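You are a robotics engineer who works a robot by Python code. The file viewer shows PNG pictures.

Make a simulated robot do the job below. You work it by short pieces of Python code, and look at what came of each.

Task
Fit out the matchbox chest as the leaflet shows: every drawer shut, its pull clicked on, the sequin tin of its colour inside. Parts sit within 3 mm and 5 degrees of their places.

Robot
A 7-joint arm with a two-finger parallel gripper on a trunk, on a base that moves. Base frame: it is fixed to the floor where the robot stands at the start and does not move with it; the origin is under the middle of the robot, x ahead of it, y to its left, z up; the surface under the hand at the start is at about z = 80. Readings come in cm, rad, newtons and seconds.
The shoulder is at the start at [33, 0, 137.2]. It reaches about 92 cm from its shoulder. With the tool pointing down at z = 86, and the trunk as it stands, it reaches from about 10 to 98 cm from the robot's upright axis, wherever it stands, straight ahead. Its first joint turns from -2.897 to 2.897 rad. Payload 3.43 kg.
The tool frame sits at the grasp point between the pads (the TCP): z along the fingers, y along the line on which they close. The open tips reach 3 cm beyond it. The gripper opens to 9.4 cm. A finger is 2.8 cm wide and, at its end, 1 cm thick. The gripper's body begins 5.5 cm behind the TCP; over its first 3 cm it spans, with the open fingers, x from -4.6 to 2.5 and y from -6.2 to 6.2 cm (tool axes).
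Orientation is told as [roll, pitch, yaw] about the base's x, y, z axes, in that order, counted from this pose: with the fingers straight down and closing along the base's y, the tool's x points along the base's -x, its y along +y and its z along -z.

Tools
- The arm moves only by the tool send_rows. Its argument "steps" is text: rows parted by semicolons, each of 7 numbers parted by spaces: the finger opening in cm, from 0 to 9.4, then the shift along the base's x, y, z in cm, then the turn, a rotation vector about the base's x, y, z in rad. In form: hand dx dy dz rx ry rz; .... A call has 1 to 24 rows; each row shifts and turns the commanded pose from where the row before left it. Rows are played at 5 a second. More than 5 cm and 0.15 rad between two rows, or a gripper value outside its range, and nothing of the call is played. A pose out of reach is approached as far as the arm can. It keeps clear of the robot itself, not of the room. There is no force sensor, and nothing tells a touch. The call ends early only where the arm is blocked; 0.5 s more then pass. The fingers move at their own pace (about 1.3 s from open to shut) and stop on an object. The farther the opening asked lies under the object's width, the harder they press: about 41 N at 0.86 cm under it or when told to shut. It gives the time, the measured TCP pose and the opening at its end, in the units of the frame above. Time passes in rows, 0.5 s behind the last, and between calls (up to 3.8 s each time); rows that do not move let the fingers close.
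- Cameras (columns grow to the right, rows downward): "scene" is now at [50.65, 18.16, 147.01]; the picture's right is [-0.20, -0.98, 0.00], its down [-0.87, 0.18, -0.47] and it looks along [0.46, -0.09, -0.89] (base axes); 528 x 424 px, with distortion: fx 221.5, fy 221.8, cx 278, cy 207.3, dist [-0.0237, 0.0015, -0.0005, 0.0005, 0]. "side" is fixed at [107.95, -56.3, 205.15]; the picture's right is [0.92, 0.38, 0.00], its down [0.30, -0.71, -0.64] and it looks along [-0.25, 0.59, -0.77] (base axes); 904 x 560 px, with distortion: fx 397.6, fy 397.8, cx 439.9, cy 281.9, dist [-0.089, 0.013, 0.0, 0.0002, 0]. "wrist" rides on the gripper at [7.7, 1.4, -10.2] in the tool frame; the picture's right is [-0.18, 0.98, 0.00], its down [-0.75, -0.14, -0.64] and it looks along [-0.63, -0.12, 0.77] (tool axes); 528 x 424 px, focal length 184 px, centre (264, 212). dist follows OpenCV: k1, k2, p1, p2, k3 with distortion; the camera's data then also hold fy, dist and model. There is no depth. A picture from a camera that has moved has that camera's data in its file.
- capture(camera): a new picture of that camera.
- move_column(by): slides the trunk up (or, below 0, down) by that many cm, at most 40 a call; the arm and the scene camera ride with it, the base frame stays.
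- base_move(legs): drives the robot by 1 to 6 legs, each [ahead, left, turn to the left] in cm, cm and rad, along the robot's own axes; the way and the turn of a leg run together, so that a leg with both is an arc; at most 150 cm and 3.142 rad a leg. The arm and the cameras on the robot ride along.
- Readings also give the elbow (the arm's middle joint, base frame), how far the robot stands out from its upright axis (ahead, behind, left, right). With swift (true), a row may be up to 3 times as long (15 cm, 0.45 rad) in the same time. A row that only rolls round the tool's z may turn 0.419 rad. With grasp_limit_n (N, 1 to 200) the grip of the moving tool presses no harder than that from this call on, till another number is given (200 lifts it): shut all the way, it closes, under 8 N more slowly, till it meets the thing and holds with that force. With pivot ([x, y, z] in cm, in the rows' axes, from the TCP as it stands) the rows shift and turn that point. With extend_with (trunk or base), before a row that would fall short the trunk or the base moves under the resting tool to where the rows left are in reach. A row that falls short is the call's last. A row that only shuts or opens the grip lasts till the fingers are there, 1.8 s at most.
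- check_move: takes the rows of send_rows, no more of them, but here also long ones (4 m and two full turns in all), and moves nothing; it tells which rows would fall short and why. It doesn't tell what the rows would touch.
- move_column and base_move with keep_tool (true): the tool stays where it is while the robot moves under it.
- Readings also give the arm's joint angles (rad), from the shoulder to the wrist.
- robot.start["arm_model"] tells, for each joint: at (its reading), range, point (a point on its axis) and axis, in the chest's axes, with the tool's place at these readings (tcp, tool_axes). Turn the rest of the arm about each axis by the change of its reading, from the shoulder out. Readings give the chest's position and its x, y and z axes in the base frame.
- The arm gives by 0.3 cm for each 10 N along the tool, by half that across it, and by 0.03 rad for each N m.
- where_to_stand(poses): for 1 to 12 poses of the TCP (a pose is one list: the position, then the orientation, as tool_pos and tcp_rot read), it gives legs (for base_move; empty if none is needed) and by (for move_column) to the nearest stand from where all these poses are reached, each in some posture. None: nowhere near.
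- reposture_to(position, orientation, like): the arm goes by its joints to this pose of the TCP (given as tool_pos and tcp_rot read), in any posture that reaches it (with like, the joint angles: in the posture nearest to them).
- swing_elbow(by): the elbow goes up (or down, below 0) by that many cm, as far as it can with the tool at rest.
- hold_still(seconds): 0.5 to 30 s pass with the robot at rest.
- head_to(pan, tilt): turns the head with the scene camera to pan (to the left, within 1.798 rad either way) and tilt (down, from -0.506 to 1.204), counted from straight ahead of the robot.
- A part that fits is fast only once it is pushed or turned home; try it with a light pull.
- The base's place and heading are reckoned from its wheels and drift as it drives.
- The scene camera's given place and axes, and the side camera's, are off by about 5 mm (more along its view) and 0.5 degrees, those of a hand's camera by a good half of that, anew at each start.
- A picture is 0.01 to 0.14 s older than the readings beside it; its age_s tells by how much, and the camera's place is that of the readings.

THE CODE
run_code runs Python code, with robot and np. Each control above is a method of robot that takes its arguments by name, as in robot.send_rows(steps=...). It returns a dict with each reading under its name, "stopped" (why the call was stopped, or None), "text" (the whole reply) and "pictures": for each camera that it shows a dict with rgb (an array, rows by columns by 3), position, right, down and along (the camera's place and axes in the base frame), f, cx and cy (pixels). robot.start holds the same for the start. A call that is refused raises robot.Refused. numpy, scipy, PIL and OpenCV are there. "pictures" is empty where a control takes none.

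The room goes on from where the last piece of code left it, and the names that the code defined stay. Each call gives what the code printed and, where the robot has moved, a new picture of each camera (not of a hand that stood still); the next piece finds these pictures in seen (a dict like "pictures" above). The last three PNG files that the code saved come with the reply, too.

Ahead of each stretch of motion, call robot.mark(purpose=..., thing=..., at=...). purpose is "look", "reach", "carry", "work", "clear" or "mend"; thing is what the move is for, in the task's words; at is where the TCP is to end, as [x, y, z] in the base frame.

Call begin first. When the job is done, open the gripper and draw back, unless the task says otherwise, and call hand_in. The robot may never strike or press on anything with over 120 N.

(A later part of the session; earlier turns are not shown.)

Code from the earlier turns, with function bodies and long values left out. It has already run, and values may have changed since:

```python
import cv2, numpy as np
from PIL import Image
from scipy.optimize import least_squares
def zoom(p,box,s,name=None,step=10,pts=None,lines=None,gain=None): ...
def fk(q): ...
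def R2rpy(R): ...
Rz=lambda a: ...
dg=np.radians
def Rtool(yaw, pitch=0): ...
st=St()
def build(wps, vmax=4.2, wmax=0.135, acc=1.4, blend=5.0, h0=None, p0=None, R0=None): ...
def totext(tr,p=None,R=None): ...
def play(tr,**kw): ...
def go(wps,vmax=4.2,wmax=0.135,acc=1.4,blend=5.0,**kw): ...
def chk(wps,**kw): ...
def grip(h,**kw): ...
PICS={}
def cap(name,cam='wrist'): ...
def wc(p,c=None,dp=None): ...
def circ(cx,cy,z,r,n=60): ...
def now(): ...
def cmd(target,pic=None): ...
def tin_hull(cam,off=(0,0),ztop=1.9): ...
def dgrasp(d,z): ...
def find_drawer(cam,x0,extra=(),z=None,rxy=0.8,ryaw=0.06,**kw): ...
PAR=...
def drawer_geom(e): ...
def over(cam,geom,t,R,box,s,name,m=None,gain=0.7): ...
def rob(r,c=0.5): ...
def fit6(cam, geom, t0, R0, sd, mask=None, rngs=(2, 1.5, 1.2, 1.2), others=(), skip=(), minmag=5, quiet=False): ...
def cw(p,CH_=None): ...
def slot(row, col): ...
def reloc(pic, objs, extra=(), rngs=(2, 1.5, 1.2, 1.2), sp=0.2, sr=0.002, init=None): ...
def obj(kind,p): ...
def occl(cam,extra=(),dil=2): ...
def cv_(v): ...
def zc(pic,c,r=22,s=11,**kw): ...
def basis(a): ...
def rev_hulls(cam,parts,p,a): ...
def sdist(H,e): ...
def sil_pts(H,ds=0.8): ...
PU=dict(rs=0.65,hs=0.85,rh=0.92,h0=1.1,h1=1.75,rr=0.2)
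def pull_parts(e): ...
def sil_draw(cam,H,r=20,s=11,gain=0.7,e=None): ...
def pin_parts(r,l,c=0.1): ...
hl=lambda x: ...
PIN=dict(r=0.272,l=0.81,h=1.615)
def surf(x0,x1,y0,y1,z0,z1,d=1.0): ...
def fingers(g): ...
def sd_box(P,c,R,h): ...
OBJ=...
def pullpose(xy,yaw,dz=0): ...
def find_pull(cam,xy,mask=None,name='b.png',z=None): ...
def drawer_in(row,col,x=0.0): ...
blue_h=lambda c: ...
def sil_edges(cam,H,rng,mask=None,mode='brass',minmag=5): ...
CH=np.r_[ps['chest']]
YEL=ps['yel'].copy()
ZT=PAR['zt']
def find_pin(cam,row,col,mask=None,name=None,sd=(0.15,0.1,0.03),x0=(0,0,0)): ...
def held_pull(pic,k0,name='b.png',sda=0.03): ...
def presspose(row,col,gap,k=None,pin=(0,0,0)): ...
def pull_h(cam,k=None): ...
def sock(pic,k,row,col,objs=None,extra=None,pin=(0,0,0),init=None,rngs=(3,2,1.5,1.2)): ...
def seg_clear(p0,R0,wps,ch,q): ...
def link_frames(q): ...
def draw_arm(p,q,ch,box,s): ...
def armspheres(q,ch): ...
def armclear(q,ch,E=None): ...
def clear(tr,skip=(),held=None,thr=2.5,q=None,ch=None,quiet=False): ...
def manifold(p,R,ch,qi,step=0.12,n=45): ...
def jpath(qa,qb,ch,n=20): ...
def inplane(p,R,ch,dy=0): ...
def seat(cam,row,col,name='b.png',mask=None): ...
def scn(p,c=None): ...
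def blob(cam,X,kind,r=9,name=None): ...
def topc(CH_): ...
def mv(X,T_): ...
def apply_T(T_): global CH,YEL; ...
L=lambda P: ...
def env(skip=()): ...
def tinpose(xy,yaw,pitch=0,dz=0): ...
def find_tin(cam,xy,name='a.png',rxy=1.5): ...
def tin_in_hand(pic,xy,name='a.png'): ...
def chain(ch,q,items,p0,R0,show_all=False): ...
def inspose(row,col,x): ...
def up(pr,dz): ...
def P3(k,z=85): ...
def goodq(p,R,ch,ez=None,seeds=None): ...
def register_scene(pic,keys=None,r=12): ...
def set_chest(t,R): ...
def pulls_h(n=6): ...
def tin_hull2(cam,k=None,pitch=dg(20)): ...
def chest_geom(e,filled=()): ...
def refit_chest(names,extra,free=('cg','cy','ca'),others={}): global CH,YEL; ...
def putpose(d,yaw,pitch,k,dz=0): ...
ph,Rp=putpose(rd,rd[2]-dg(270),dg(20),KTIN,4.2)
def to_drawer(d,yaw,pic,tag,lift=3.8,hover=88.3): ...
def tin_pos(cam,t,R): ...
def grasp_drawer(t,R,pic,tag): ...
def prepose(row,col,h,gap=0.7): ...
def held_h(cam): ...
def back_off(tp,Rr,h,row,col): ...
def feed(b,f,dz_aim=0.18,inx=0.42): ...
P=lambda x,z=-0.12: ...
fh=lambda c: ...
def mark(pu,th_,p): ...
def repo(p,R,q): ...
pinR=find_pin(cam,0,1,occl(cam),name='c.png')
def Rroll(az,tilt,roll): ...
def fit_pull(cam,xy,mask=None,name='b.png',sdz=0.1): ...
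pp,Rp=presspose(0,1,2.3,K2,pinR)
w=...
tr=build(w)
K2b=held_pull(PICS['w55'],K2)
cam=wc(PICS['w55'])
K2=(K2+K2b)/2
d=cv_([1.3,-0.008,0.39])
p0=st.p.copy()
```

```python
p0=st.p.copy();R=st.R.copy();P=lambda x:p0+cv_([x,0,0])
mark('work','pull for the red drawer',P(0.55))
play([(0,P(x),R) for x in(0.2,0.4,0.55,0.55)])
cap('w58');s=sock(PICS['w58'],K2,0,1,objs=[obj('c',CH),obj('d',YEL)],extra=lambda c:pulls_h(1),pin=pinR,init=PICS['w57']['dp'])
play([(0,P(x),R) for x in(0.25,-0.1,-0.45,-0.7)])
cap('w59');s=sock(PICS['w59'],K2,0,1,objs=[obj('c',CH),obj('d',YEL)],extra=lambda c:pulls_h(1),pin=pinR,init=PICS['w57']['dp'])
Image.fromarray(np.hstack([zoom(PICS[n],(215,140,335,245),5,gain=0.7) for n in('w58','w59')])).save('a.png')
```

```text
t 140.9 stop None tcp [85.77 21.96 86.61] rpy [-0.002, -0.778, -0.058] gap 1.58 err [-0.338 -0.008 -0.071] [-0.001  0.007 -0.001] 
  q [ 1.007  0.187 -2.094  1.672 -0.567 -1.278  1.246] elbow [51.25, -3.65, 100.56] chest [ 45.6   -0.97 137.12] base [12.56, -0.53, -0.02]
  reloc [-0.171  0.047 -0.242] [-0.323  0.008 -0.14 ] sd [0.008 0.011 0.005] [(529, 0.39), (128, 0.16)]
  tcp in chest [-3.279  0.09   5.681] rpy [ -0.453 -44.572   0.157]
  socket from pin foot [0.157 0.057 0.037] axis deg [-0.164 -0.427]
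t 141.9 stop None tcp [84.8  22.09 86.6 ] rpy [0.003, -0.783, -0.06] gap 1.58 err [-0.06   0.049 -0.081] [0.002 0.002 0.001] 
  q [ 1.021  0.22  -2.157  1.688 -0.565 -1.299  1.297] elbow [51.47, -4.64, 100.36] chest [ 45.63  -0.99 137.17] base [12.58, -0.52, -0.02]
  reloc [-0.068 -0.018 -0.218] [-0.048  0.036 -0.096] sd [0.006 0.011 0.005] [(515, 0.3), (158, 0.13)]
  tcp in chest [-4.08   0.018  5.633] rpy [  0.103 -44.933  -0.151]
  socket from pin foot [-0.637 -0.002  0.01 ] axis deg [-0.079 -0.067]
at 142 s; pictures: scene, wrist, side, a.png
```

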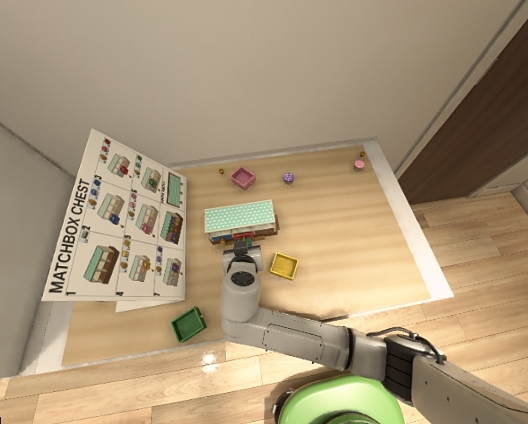

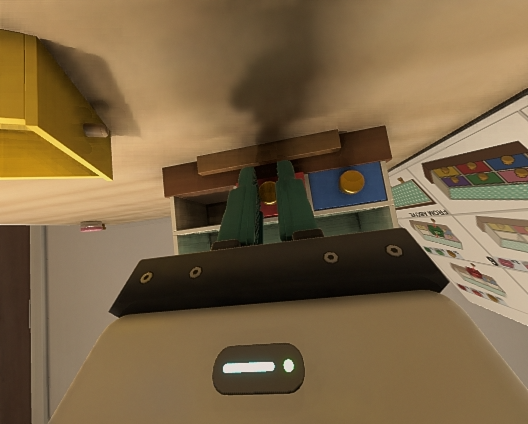

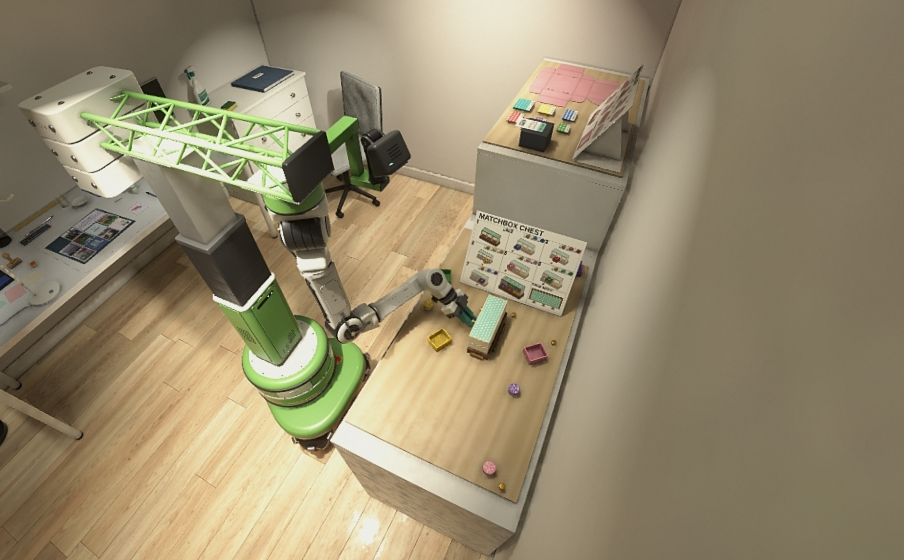

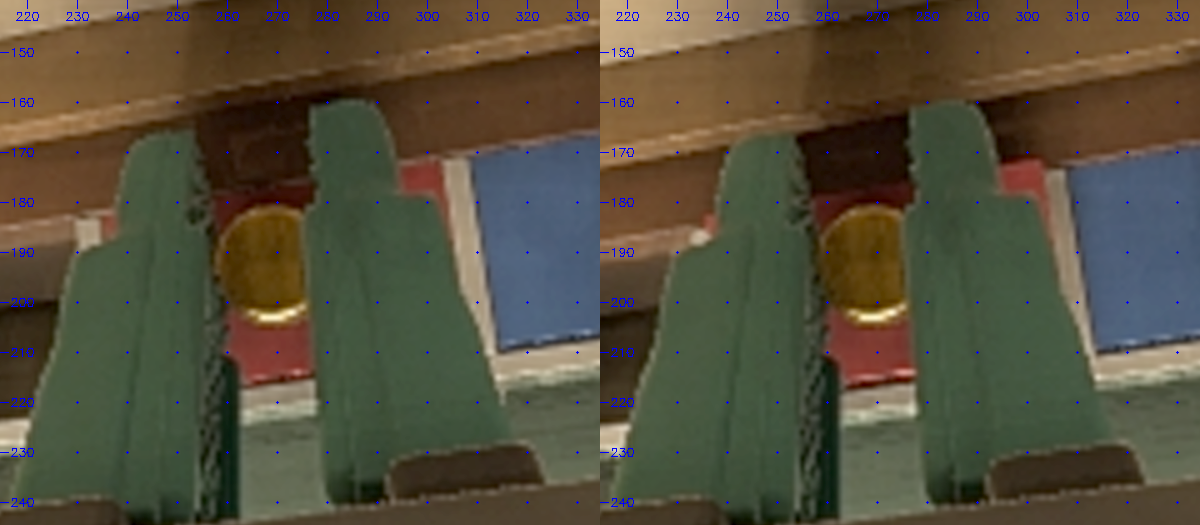

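```python
yd=OBJ['yel'][1].copy();yt=OBJ['ytin'][1].copy();yw=yd[2]+np.pi/2
def seq(items):
    tr=[(st.hand,np.array(p,float),R) for p,R in items];r=robot.check_move(steps=totext(tr));print(r['text'])
HY=(np.array([2.5,0,-3.85]),np.eye(3))
items=[(st.p+[-3,0,2],st.R),tinpose(yt,yw,0,5),tinpose(yt,yw),tinpose(yt,yw,0,4.5),(np.r_[yd[:2],88.5],Rtool(yw)),(np.r_[yd[:2],85],Rtool(yw)),(np.r_[yd[:2],88.8],Rtool(yw)),(dgrasp(yd,88.3),Rtool(yd[2])),(dgrasp(yd,84.5),Rtool(yd[2])),(dgrasp(yd,87),Rtool(yd[2])),prepose(0,2,HY),inspose(0,2,-1.7)]
seq(items)
q=chain(st.ch,st.q.copy(),[(str(i),p,R) for i,(p,R) in enumerate(items)],st.p,st.R)
for p,R in (items[1],items[7]):
    print()
    for q in manifold(p,R,st.ch,inplane(p,R,st.ch) if False else np.array([-0.2,0.2,-0.3,1.8,0,-1.9,2.0]),step=0.25,n=8)[::2]: print(np.round(q,2),np.round(fk(q)[2][3]+st.ch))
```

```text
Traceback (most recent call last):
  File "code109", line 6, in <module>
    items=[(st.p+[-3,0,2],st.R),tinpose(yt,yw,0,5),tinpose(yt,yw),tinpose(yt,yw,0,4.5),(np.r_[yd[:2],88.5],Rtool(yw)),(np.r_[yd[:2],85],Rtool(yw)),(np.r_[yd[:2],88.8],Rtool(yw)),(dgrasp(yd,88.3),Rtool(yd[2])),(dgrasp(yd,84.5),Rtool(yd[2])),(dgrasp(yd,87),Rtool(yd[2])),prepose(0,2,HY),inspose(0,2,-1.7)]
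                                                                                                                                                                                                                                                                             ~~~~~~~^^^^^^^^
  File "code84", line 4, in prepose
    y,z=slot(row,col);R=Rtool(CH[2]);return cw([-gap-h[0]-DL/2,y-h[1],z+0.19-h[2]]),R
                                                                             ~^^^
IndexError: tuple index out of range
at 142 s; pictures: none, as the robot has not moved
```

```python
items=[(st.p+[-3,0,2],st.R),tinpose(yt,yw,0,5),tinpose(yt,yw),tinpose(yt,yw,0,4.5),(np.r_[yd[:2],88.5],Rtool(yw)),(np.r_[yd[:2],85],Rtool(yw)),(np.r_[yd[:2],88.8],Rtool(yw)),(dgrasp(yd,88.3),Rtool(yd[2])),(dgrasp(yd,84.5),Rtool(yd[2])),(dgrasp(yd,87),Rtool(yd[2])),prepose(0,2,HY[0]),inspose(0,2,-1.7)]
seq(items)
q=chain(st.ch,st.q.copy(),[(str(i),p,R) for i,(p,R) in enumerate(items)],st.p,st.R)
for p,R in (items[1],items[7]):
    print()
    for q in manifold(p,R,st.ch,np.array([-0.2,0.2,-0.3,1.8,0,-1.9,2.0]),step=0.25,n=10)[::2]: print(np.round(q,2),np.round(fk(q)[2][3]+st.ch))
```

```text
every row is in reach
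[ 45.63  -0.99 137.17] 0 e0.0 m0.31(j3) ez101 ytin12 | 1 e0.0 m0.01(j6) ez100 ytin16 | 2 e0.0 m0.17(j6) ez100 ytin11 | 3 e0.0 m0.03(j6) ez100 ytin16 | 4 e0.0 m0.05(j6) ez100 chest11 | 5 e0.0 m0.16(j6) ez100 chest9 | 6 e0.0 m0.04(j6) ez100 chest11 | 7 e0.0 m0.06(j6) ez100 chest10 | 8 e0.0 m0.17(j6) ez100 chest8 | 9 e0.0 m0.10(j6) ez100 chest9 | 10 e0.0 m0.11(j6) ez101 chest8 | 11 e0.0 m0.18(j6) ez103 chest6

[-2.23 -0.17  1.07  2.08  0.17 -1.99  1.79] [ 51.  -3. 100.]
[-1.88 -0.08  0.79  2.05  0.06 -2.    1.67] [ 48.  -0. 100.]
[-1.52 -0.05  0.45  2.05  0.03 -2.    1.63] [ 47.   0. 100.]
[-1.16 -0.04  0.11  2.04  0.01 -2.    1.61] [ 47.   1. 100.]
[-0.8  -0.04 -0.24  2.04 -0.01 -2.    1.59] [ 46.   1. 100.]
[-0.44 -0.04 -0.59  2.04 -0.03 -2.    1.57] [ 46.   2. 100.]
[-0.08 -0.06 -0.93  2.03 -0.05 -2.    1.55] [ 46.   2. 100.]
[ 0.28 -0.09 -1.27  2.02 -0.09 -1.99  1.5 ] [ 45.   3. 100.]
[ 0.6  -0.2  -1.49  2.   -0.22 -1.97  1.35] [ 42.   6. 101.]
[ 0.79 -0.41 -1.5   1.95 -0.44 -1.89  1.11] [ 38.  12. 103.]
[ 0.93 -0.66 -1.41  1.91 -0.66 -1.74  0.86] [ 35.  19. 108.]

[-1.85  0.18  1.39  1.9  -0.19 -1.93  2.51] [ 47.   7. 101.]
[-1.74  0.05  1.18  1.93 -0.05 -1.95  2.67] [ 49.   3. 100.]
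[-1.41  0.02  0.82  1.94 -0.01 -1.95  2.7 ] [ 49.   2. 100.]
[-1.06  0.01  0.47  1.94 -0.01 -1.95  2.71] [ 49.   2. 100.]
[-0.71  0.01  0.11  1.94 -0.   -1.95  2.72] [ 49.   1. 100.]
[-0.36  0.01 -0.24  1.94  0.   -1.95  2.72] [ 49.   1. 100.]
[-0.    0.01 -0.6   1.94  0.01 -1.95  2.73] [ 49.   1. 100.]
[ 0.35  0.01 -0.95  1.94  0.01 -1.95  2.73] [ 49.   1. 100.]
[ 0.7   0.02 -1.31  1.94  0.02 -1.95  2.74] [ 49.   1. 100.]
[ 0.99  0.06 -1.64  1.95  0.07 -1.95  2.79] [ 50.  -1. 100.]
[ 1.04  0.24 -1.82  1.99  0.25 -1.92  3.  ] [ 53.  -6. 101.]
at 142 s; pictures: scene, wrist, side
```

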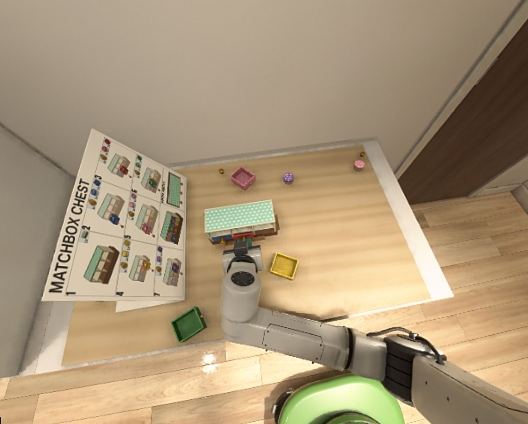

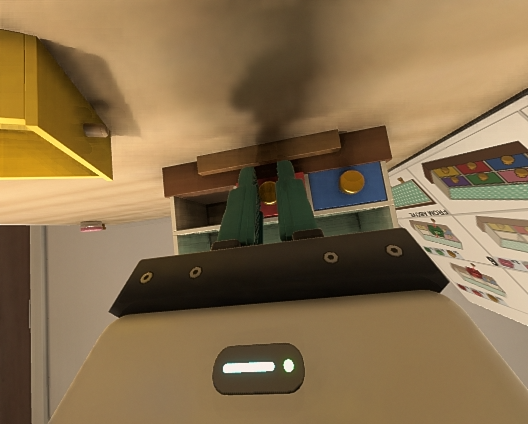

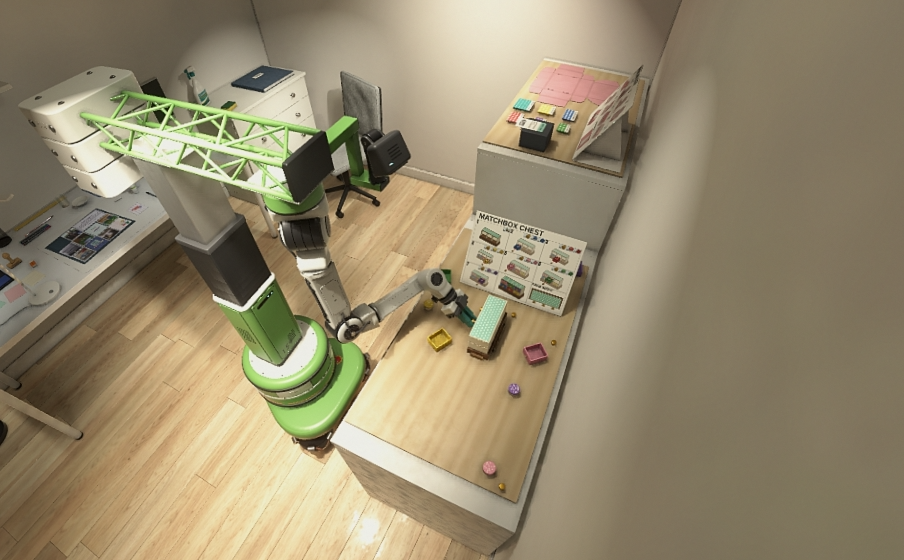

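```python
mark('work','red drawer',P(0.3))
play([(0,P(x),R) for x in(-0.45,-0.15,0.1,0.3,0.1)]+[(3.2,P(0.1),R)])
cap('w60');tp,Rr=reloc(PICS['w60'],[obj('c',CH),obj('d',YEL)],lambda c:pulls_h(2),init=PICS['w57']['dp'])
def seat2(cam,row,col,name='b.png',mask=None,sd=(0.05,0.2,0.2),x0=(0.04,0,0)):
    y,z=slot(row,col);hl=lambda v:rev_hulls(cam,pull_parts(PU),cw([v[0],y+v[1],z+PIN['h']+v[2]]),-cv_([1,0,0]));x=np.array(x0,float);m=occl(cam,dil=1) if mask is None else mask
    for rng in(2.5,1.5,1.2):
        E=sil_edges(cam,hl(x),rng,m,'brass',4);s=least_squares(lambda v:np.r_[rob(sdist(hl(v),E),0.5)/0.5,(v-x0)/np.array(sd)],x);x=s.x
    print('  pull seat',(row,col),x,'n',len(E));return sil_draw(cam,hl(x),24,9)
cam=wc(PICS['w60']);Image.fromarray(np.hstack([seat2(cam,0,1),seat2(cam,0,0)])).save('b.png')
ph,Rh=tinpose(yt,yw,0,4.4)
w=[(st.p+cv_([-2.6,0,0.7]),st.R,3.4,1.5),(ph,Rh,5.0)];clear(build(w),thr=4);chk(w)
```

```text
Traceback (most recent call last):
  File "code111", line 3, in <module>
    play([(0,P(x),R) for x in(-0.45,-0.15,0.1,0.3,0.1)]+[(3.2,P(0.1),R)])
    ~~~~^^^^^^^^^^^^^^^^^^^^^^^^^^^^^^^^^^^^^^^^^^^^^^^^^^^^^^^^^^^^^^^^^
  File "code8", line 40, in play
    r=robot.send_rows(steps=totext(part),**kw); upd(r); st.hand,st.p,st.R=part[-1][0],part[-1][1].copy(),part[-1][2].copy()
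Refused: row 1 steps farther than a row can; nothing moved
at 142 s; pictures: scene, wrist, side
```

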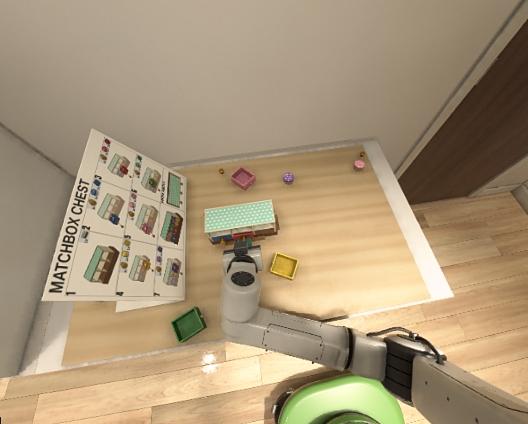

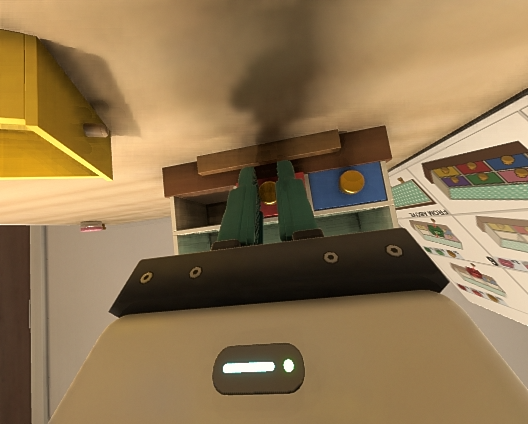

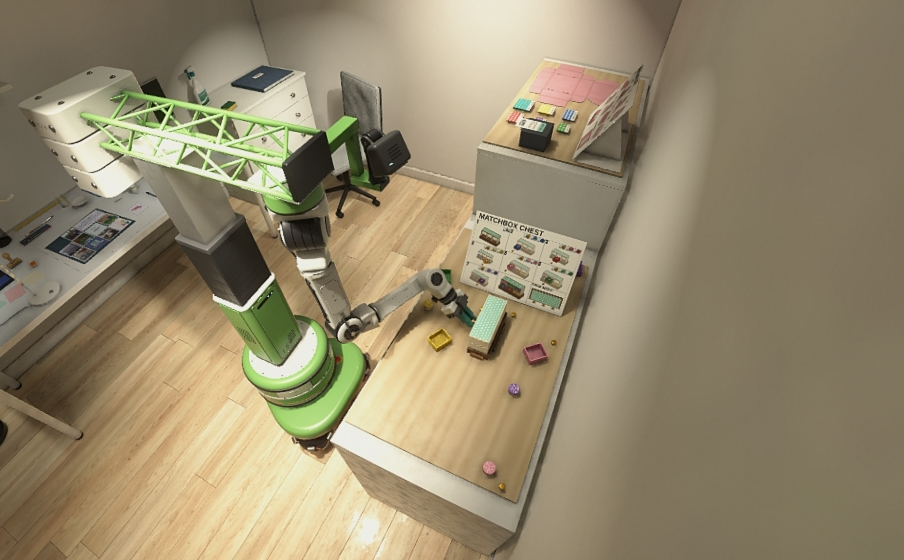

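```python
def nudge(rows,**kw):
    p0_,R0_=st.p.copy(),st.R.copy();return play([(r[0],p0_+cv_(list(r[1:])+[0]*(4-len(r))),R0_) for r in rows],**kw)
print(st.p,np.degrees(R2rpy(st.R)))
mark('work','red drawer',st.p+cv_([1.0,0,0]))
nudge([(0,0.25),(0,0.55),(0,0.8),(0,1.0),(0,0.8),(3.2,0.8)])
cap('w60');tp,Rr=reloc(PICS['w60'],[obj('c',CH),obj('d',YEL)],lambda c:pulls_h(2),init=PICS['w57']['dp'])
def seat2(cam,row,col,name='b.png',mask=None,sd=(0.05,0.2,0.2),x0=(0.04,0,0)):
    y,z=slot(row,col);hl=lambda v:rev_hulls(cam,pull_parts(PU),cw([v[0],y+v[1],z+PIN['h']+v[2]]),-cv_([1,0,0]));x=np.array(x0,float);m=occl(cam,dil=1) if mask is None else mask
    for rng in(2.5,1.5,1.2):
        E=sil_edges(cam,hl(x),rng,m,'brass',4);s=least_squares(lambda v:np.r_[rob(sdist(hl(v),E),0.5)/0.5,(v-x0)/np.array(sd)],x);x=s.x
    print('  pull seat',(row,col),x,'n',len(E));return sil_draw(cam,hl(x),24,9)
cam=wc(PICS['w60']);Image.fromarray(np.hstack([seat2(cam,0,1),seat2(cam,0,0)])).save('b.png')
ph,Rh=tinpose(yt,yw,0,4.4)
w=[(st.p+cv_([-2.6,0,0.7]),st.R,3.4,1.5),(ph,Rh,5.0)];clear(build(w),thr=4);chk(w)
```

```text
[84.86  22.041 86.681] [  0.    -45.     -3.355]
t 143.8 stop None tcp [85.69 21.92 86.48] rpy [0.002, -0.783, -0.062] gap 3.2 err [ 0.031 -0.074 -0.201] [ 0.002  0.002 -0.002] 
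  q [ 1.005  0.195 -2.101  1.672 -0.565 -1.276  1.26 ] elbow [50.93, -3.99, 100.35] chest [ 45.62  -0.99 137.16] base [12.58, -0.52, -0.02]
  reloc [-0.173  0.101 -0.098] [ 0.025 -0.023 -0.113] sd [0.008 0.012 0.005] [(532, 0.31), (128, 0.13)]
  tcp in chest [-3.286  0.063  5.646] rpy [  0.121 -44.778  -0.227]
  pull seat (0, 1) [0.07  0.035 0.009] n 85
  pull seat (0, 0) [ 0.032 -0.012  0.018] n 96
  rows 11 ik err 0.0 margin 0.03 q [ 1.15  0.1  -2.27  2.05  0.09 -1.98  1.7 ] elbow [ 49.  -1. 100.] | near: fing-chest 0.9@0, fing-plinth 1.6@0, fing-ytin 2.7@7, cam-ytin 2.8@0, fing-table 3.1@0, fing-yel 3.8@3
11 rows; every row is in reach
  my ik [ 1.15  0.1  -2.27  2.05  0.09 -1.98  1.7 ] 0.0 elbow [ 49.  -1. 100.] lowest 100
at 144 s; pictures: scene, wrist, side, b.png
```

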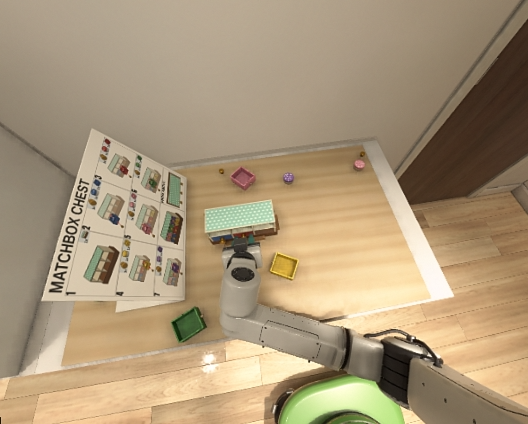

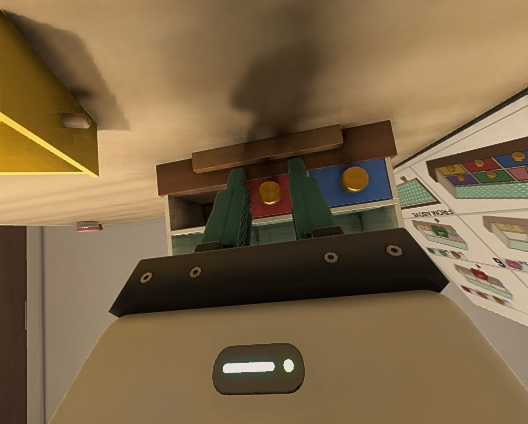

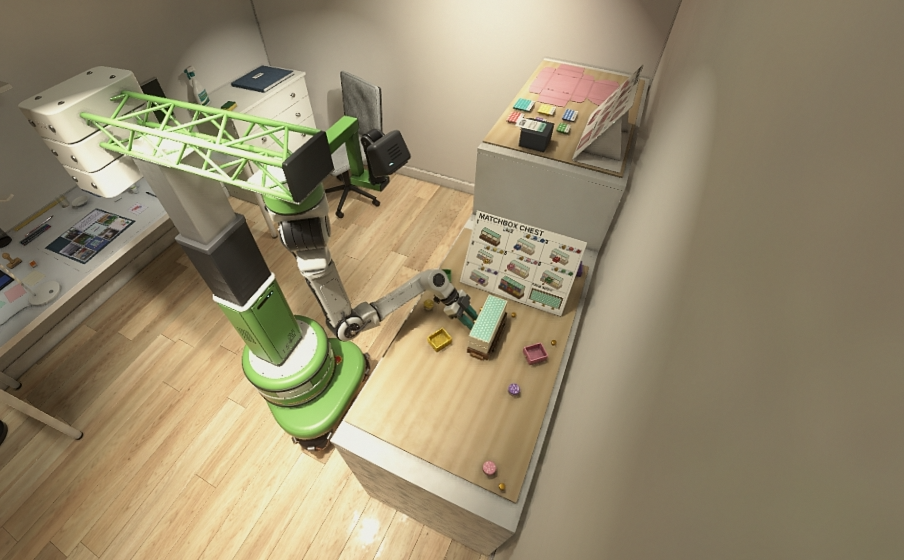

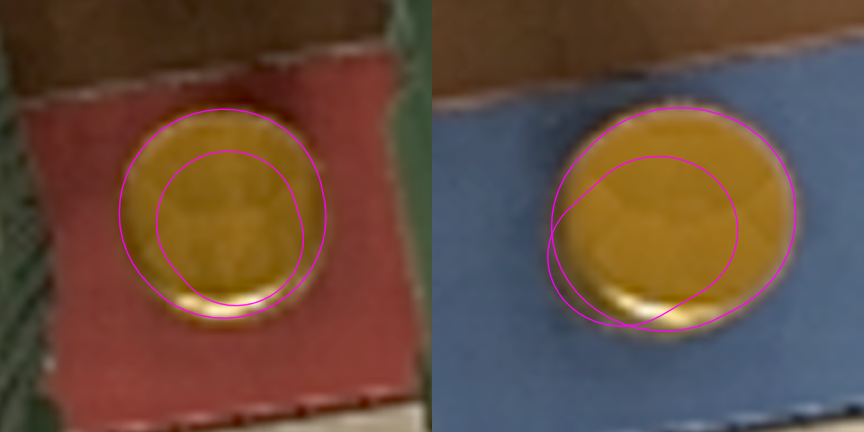

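```python
mark('reach','yellow sequin tin',ph)
go(w,acc=1.2)
cap('w61');cam=wc(PICS['w61']);xt=find_tin(cam,yt)
refit_chest(['w60','w61'],lambda c:pulls_h(2),others={'yel':YEL})
print(CH,YEL,{k:round(float(PAR[k]),3) for k in('cg','cy','ca')},PICS['w61']['dp'])
```

```text
t 146.5 stop None tcp [67.85 25.11 88.94] rpy [-0.004, 0.003, -0.553] gap 4.89 err [-0.091  0.087 -0.2  ] [-0.002  0.005 -0.001] 
  q [ 1.072  0.11  -2.21   2.042  0.101 -1.977  1.716] elbow [48.81, -1.49, 100.0] chest [ 45.62  -0.98 137.19] base [12.58, -0.52, -0.02]
  tin [67.657 25.17   1.86 ] 0.1789945889046512
{'cg': (0.21, 0.018), 'cy': (0.008, 0.025), 'ca': (-0.024, 0.045)}
cal [-0.529 -0.45   0.671  0.    -0.003 -0.   ] [0. 0. 0. 0. 0. 0.]
{'chest': (array([88.889, 21.673]), np.float64(-2.78)), 'yel': (array([77.808, 11.766]), np.float64(-121.51))}
{'w60': [-0.12, 0.04, -0.1], 'w61': [0.12, -0.04, 0.08]}
w60 chest 421 0.23; w61 chest 7 0.53; w60 yel 104 0.08; w61 yel 17 0.18; 
  map moved [ 0.05 -0.08] 0.58
[88.889 21.673 -0.049] [77.808 11.766 -2.121] {'cg': 0.21, 'cy': 0.008, 'ca': -0.024} [ 0.123 -0.041  0.081 -0.    -0.     0.   ]
at 147 s; pictures: scene, wrist, side, a.png
```

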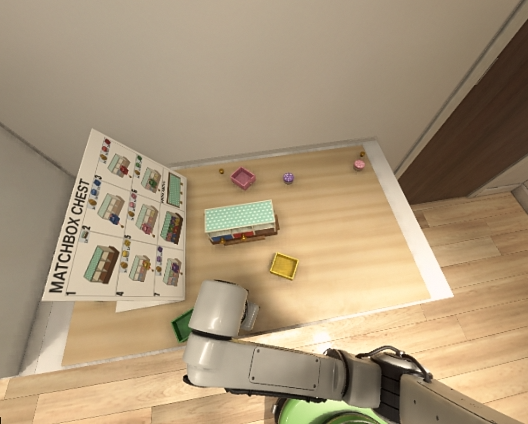

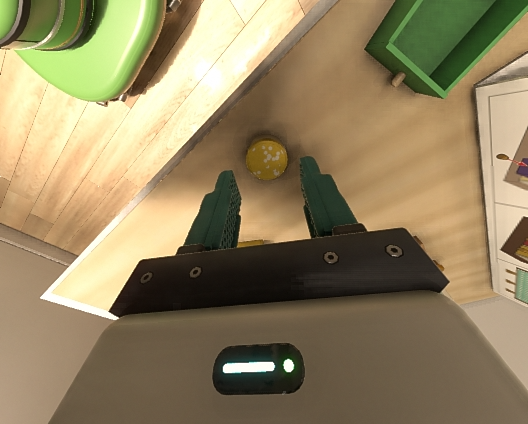

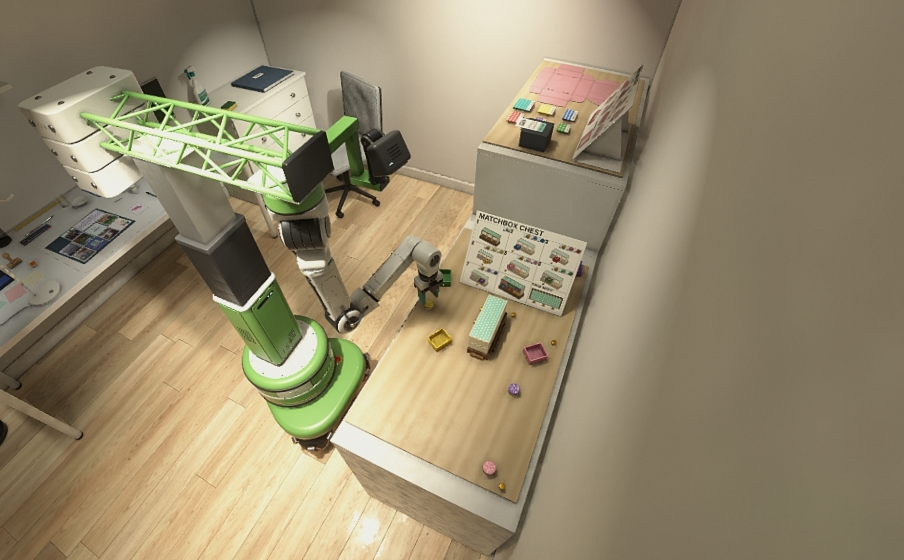

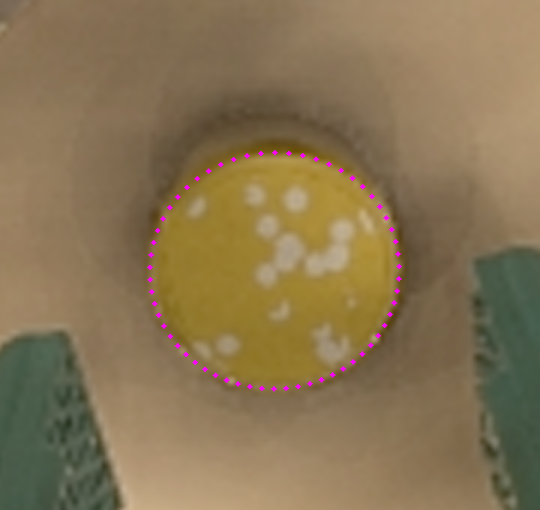

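```python
ch_,ye_=CH.copy(),YEL.copy();apply_T([-0.05,0.08,-dg(0.58)]);CH=ch_;YEL=ye_;OBJ['yel']=('d',YEL.copy());print(OBJ)
PICS['w61']['dp']=np.zeros(6)
yd=YEL.copy();yw=yd[2]+np.pi/2
pg,Rg=tinpose(xt,yw);tg=cmd(pg,PICS['w61']);mark('reach','yellow sequin tin',tg)
go([(tg,Rg,4.9)],vmax=2.0,acc=1.0)
cap('w62');k_=tin_in_hand(PICS['w62'],xt,name='b.png')
grip(0,grasp_limit_n=15);OBJ.pop('ytin')
cap('w63');KY=tin_in_hand(PICS['w63'],xt)
```

```text
{'yel': ('d', array([77.808, 11.766, -2.121])), 'green': ('d', array([68.341, 39.619,  1.923])), 'pink': ('d', array([109.687,  17.937,   0.695])), 'ytin': ('t', array([67.937, 25.02 ])), 'ptin': ('t', array([107.408,   3.226])), 'ktin': ('t', array([107.37 , -23.563])), 'gtin': ('t', array([81.541, 64.248])), 'C': ('p', array([99.719, 32.421])), 'D': ('p', array([112.558, -27.345])), 'E': ('p', array([116.258,  26.058])), 'F': ('p', array([98.759, 69.17 ])), 'purple': ('d', array([117.724,  65.114,   1.752]))}
t 147.8 stop None tcp [67.72 25.08 84.71] rpy [-0.006, 0.003, -0.553] gap 4.89 err [-0.017  0.036 -0.222] [-0.004  0.006 -0.003] 
  q [ 1.019  0.19  -2.231  1.953  0.161 -1.836  1.796] elbow [50.53, -3.43, 100.2] chest [ 45.81  -0.96 137.24] base [12.58, -0.52, -0.02]
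  tin top in tool [0.208 0.094 1.736] 0.20420785185187618
t 149.6 stop None tcp [67.67 25.12 84.71] rpy [-0.006, 0.003, -0.553] gap 3.63 err [-0.067  0.076 -0.222] [-0.004  0.006 -0.003] 
  q [ 1.018  0.19  -2.229  1.953  0.161 -1.836  1.798] elbow [50.53, -3.43, 100.2] chest [ 45.81  -0.96 137.25] base [12.58, -0.52, -0.02]
  tin top in tool [0.04  0.009 1.74 ] 0.23661028345928767
at 150 s; pictures: scene, wrist, side, b.png, a.png
```

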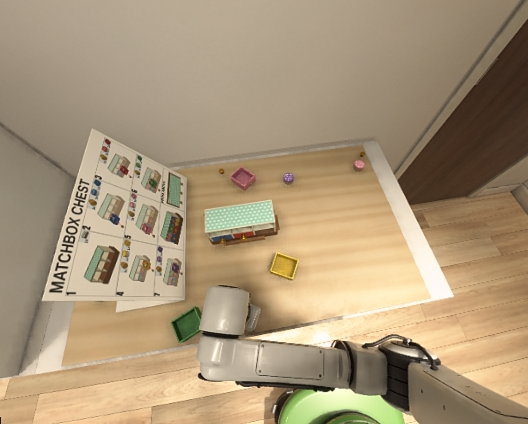

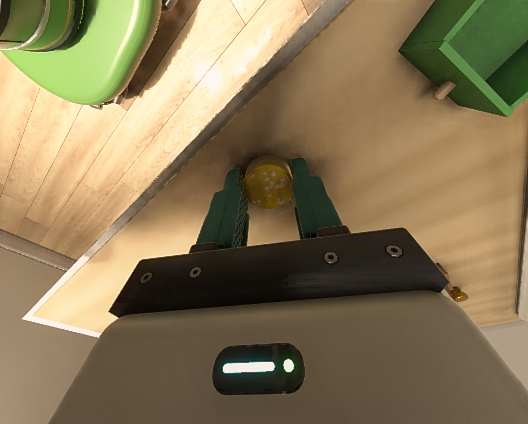

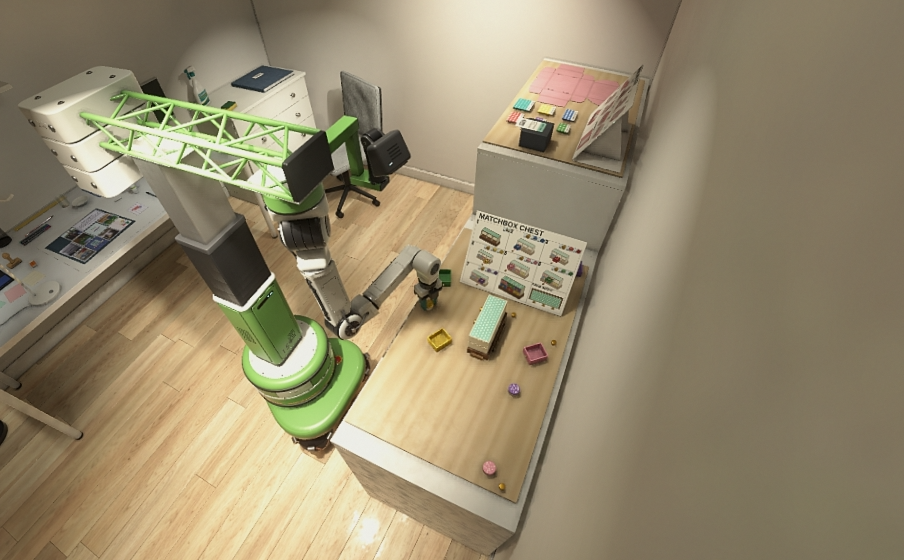

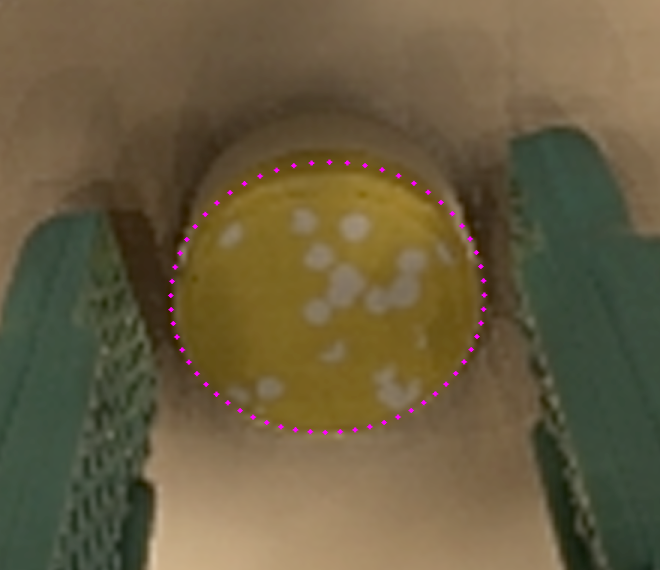

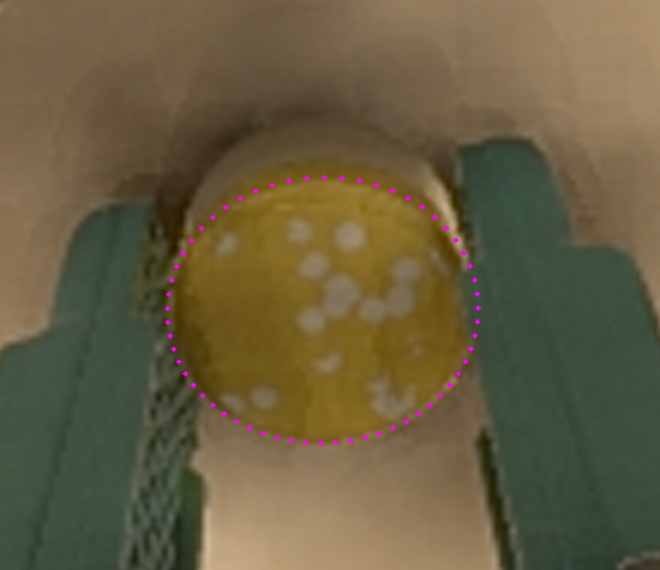

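```python
def over_drawer(d,yaw,k,tag,via=(),lift=3.8,thing='',pitch=0,dz=2.5,skip=(),dry=False):
    pp,Rp=putpose(d,yaw,pitch,k,dz)
    w=[(st.p+[0,0,lift],st.R,0,2.5)]+list(via)+[(pp+[0,0,1.9],Rp,0,1.5),(pp,Rp,0)]
    TB=np.vstack([circ(k[0],k[1],k[2]+h,1.86,16)[0] for h in(0,2.25)])
    tr=build(w,acc=1.2);clear(tr,held=TB,thr=2.0)
    if dry: chk(w,acc=1.2);return
    mark('carry',thing,pp-[0,0,dz]);play(tr)
    return see_drawer(d,k,tag)
def see_drawer(d,k,tag,rxy=0.6):
    cap(tag);cam=wc(PICS[tag]);th_=[tin_hull(cam,k[:2],k[2])];x=find_drawer(cam,d,th_,rxy=rxy,ryaw=0.04,name=None);m=occl(cam,th_)
    t,R=fit6(cam,drawer_geom(PAR),np.r_[x[:2],ZT],Rz(x[2]),[.2,.2,.15,.001,.001,.02],m);over(cam,drawer_geom(PAR),t,R,(205,120,335,245),6,'a.png',m)
    o=R.T@(cam['tp']+cam['tR']@k-t);dy=(np.arctan2(R[1,0],R[0,0])-np.arctan2(-cam['tR'][1,0],-cam['tR'][0,0]))%np.pi-np.pi/2
    print('  drawer',t,np.degrees(np.arctan2(R[1,0],R[0,0])),'tin top in drawer',o,'yaw off',np.degrees(dy));return t,R,o,dy
over_drawer(yd,yw,KY,'w64',dry=True)
ty,Ry_,o,dy=over_drawer(yd,yw,KY,'w64',thing='yellow sequin tin')
```

```text
rows 9 ik err 0.0 margin 0.06 q [ 1.32  0.26 -2.08  2.03  0.24 -1.89  1.39] elbow [ 51.  -8. 101.] | near: held-yel -0.4@8, fing-yel 0.6@8, held-table 1.1@0
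9 rows; every row is in reach
  my ik [ 1.32  0.26 -2.08  2.03  0.24 -1.89  1.39] 0.0 elbow [ 51.  -8. 101.] lowest 100
  rows 9 ik err 0.0 margin 0.06 q [ 1.32  0.26 -2.08  2.03  0.24 -1.89  1.39] elbow [ 51.  -8. 101.] | near: held-yel -0.4@8, fing-yel 0.6@8, held-table 1.1@0
t 151.7 stop None tcp [77.84 11.7  87.35] rpy [-0.007, 0.005, -0.553] gap 3.63 err [ 0.003 -0.038 -0.08 ] [-0.003  0.008 -0.003] 
  q [ 1.164  0.38  -2.03   2.044  0.358 -1.857  1.534] elbow [53.36, -11.01, 102.3] chest [ 45.81  -0.97 137.24] base [12.58, -0.52, -0.02]
fit [77.698 11.714 -2.118 80.64   6.773  5.769  2.969] n 112 med 0.18 p80 0.35
  yaw deg -121.35
  fit6 d [-0.006  0.022 -0.077] [-0.005 -0.001  0.093] sd [0.01  0.012 0.035] [0.056 0.057 0.193] n 137 med 0.13
  drawer [77.72  11.708 80.562] -121.26071561820014 tin top in drawer [-0.045  0.059  4.94 ] yaw off 0.3995395340328374
at 152 s; pictures: scene, wrist, side, a.png
```

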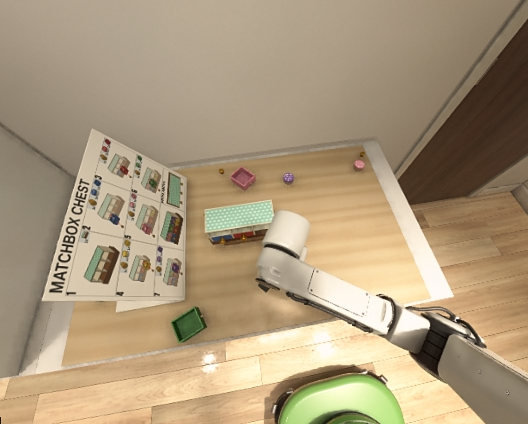

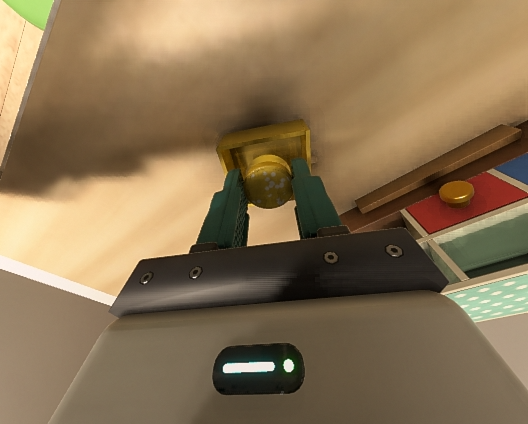

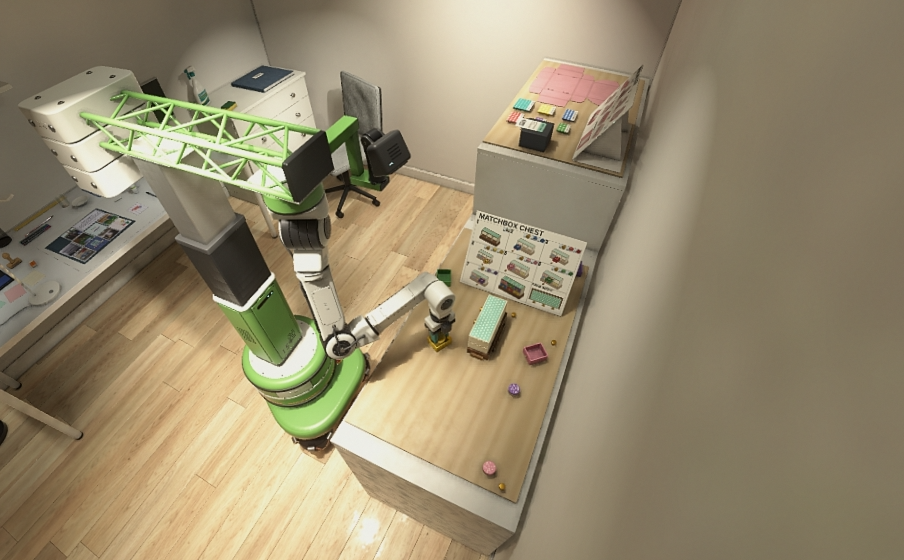

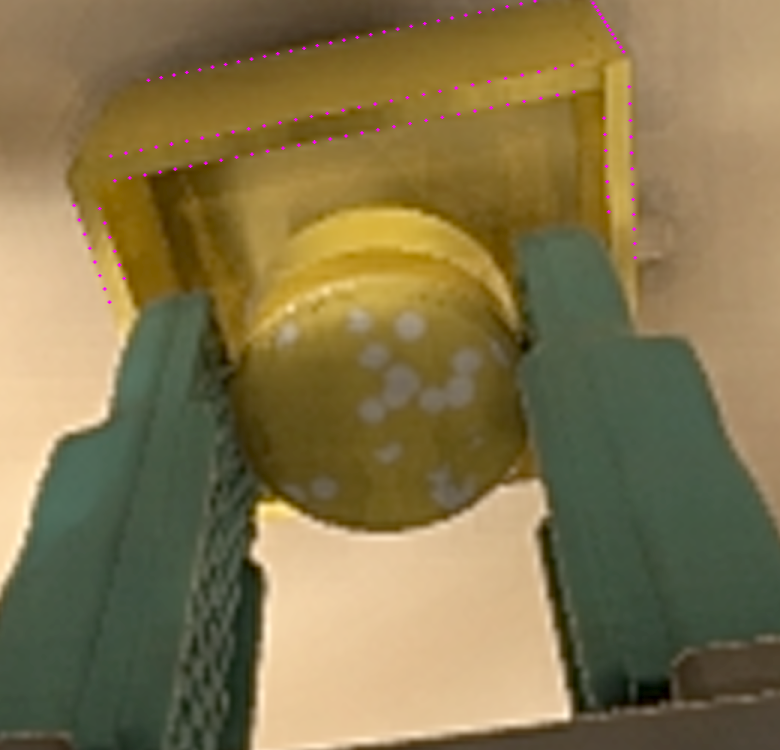

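```python
def lower_tin(t,R,o,dy,k,tag,extra=0.02):
    d=R@np.array([-o[0],-o[1],0]);L=o[2]-2.55+extra;p0_=st.p.copy();Rn=Rz(dy*0.8)@st.R
    play([(0,p0_+d*f+[0,0,-L*g],Rn) for f,g in((0.7,0.12),(1,0.42),(1,0.72),(1,0.92),(1,1))])
    cap(tag);cam=wc(PICS[tag]);th_=[tin_hull(cam,k[:2],k[2])];m=occl(cam,th_)
    t2,R2=fit6(cam,drawer_geom(PAR),t,R,[.2,.2,.15,.001,.001,.02],m,rngs=(2.5,1.5,1.2,1.2));over(cam,drawer_geom(PAR),t2,R2,(205,120,335,245),6,'a.png',m)
    o=R2.T@(cam['tp']+cam['tR']@k-t2);print('  tin top in drawer (by grip)',o);tin_pos(cam,t2,R2);return t2,R2,o
ty,Ry_,o=lower_tin(ty,Ry_,o,dy,KY,'w65')
```

```text
t 152.9 stop None tcp [77.9  11.83 85.14] rpy [-0.007, 0.002, -0.545] gap 3.63 err [0.136 0.101 0.12 ] [-0.005  0.005 -0.001] 
  q [ 1.182  0.387 -2.072  1.988  0.349 -1.785  1.527] elbow [53.15, -11.39, 102.02] chest [ 45.8   -0.97 137.26] base [12.58, -0.52, -0.02]
  fit6 d [-0.062  0.016  0.038] [ 0.005 -0.    -0.159] sd [0.009 0.01  0.019] [0.055 0.057 0.174] n 155 med 0.13
  tin top in drawer (by grip) [-0.066  0.006  2.699]
  tin in drawer [-0.005  0.135] 0.34
at 153 s; pictures: scene, wrist, side, a.png
```

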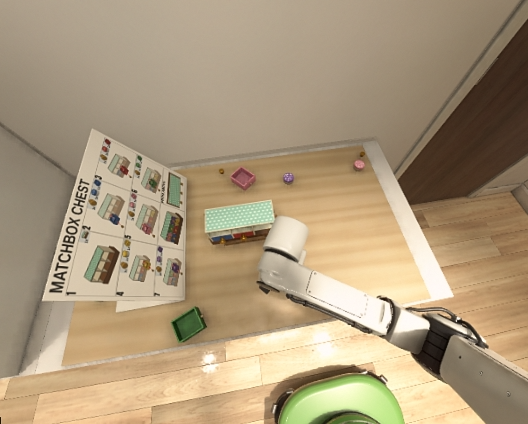

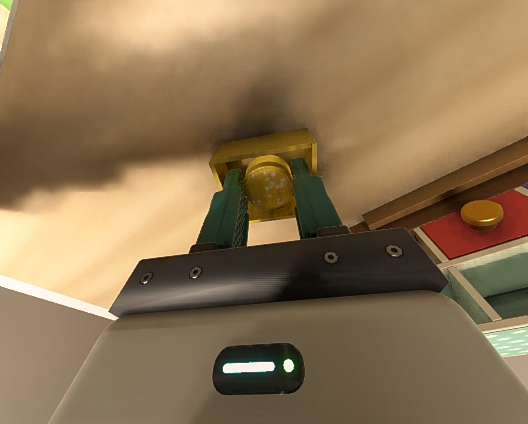

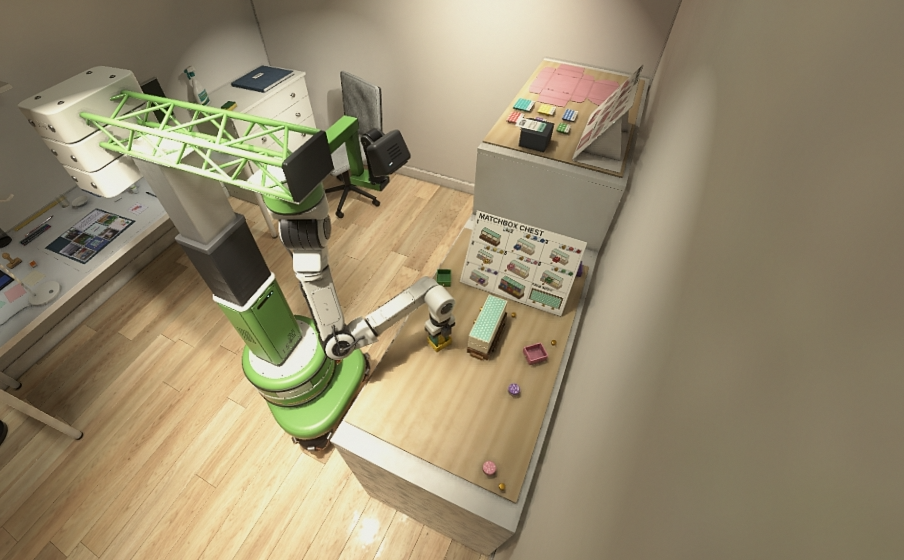

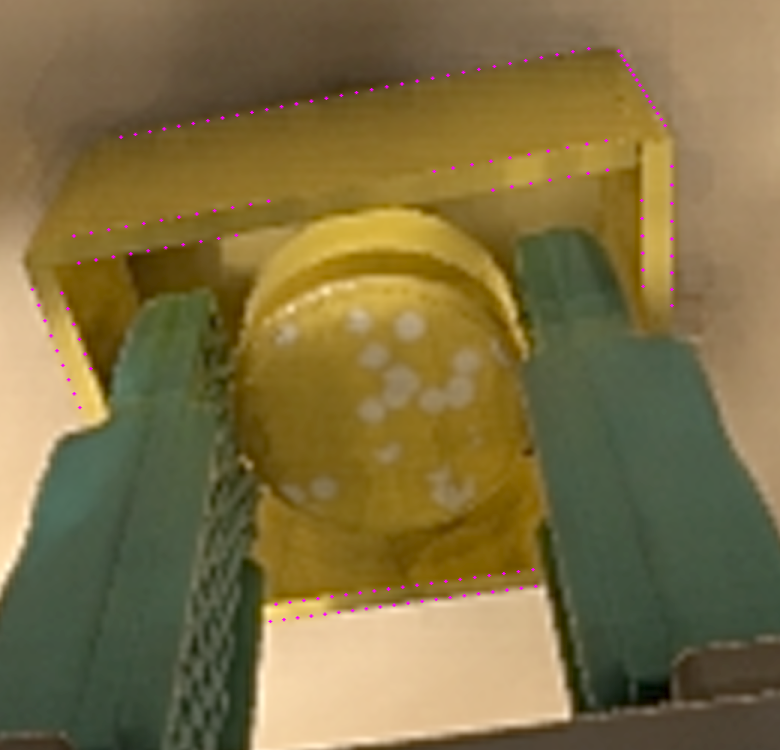

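```python
mark('clear','yellow sequin tin',st.p+[0,0,3.8])
grip(4.05)
cap('w66');cam=wc(PICS['w66']);t2,R2=fit6(cam,drawer_geom(PAR),ty,Ry_,[.2,.2,.15,.001,.001,.02],occl(cam,[tin_hull(cam,KY[:2],KY[2])]));tin_pos(cam,t2,R2)
Image.fromarray(np.hstack([zoom(PICS[n],(225,135,320,230),6,gain=0.7) for n in('w65','w66')])).save('a.png')
yd=np.r_[t2[:2],np.arctan2(R2[1,0],R2[0,0])];OBJ['yel']=('d',yd.copy())
w=[(st.p+[0,0,3.4],st.R,st.hand,1.0),(dgrasp(yd,88.3),Rtool(yd[2]),7.4),(dgrasp(yd,84.5),Rtool(yd[2]),6.7,0)];chk(w,acc=1.2);clear(build(w))
```

```text
t 153.9 stop None tcp [77.8  11.84 84.88] rpy [-0.005, 0.002, -0.545] gap 4.06 err [ 0.036  0.111 -0.14 ] [-0.003  0.004 -0.001] 
  q [ 1.185  0.389 -2.08   1.986  0.347 -1.78   1.529] elbow [53.12, -11.04, 102.15] chest [ 45.81  -0.96 137.24] base [12.58, -0.52, -0.02]
  fit6 d [0.009 0.051 0.03 ] [-0.005  0.004  0.176] sd [0.011 0.011 0.02 ] [0.055 0.057 0.178] n 147 med 0.16
  tin in drawer [-0.057  0.062] 0.48
17 rows; every row is in reach
  my ik [ 1.35  0.08 -2.01  1.87  0.07 -1.83  2.8 ] 0.0 elbow [ 49.  -2. 100.] lowest 100
  rows 16 ik err 0.0 margin 0.06 q [ 1.35  0.08 -2.01  1.87  0.08 -1.83  2.8 ] elbow [ 49.  -2. 100.] | near: fing-yel -0.8@0, fing-table 0.9@15, cam-chest 2.1@15
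at 154 s; pictures: scene, wrist, side, a.png
```

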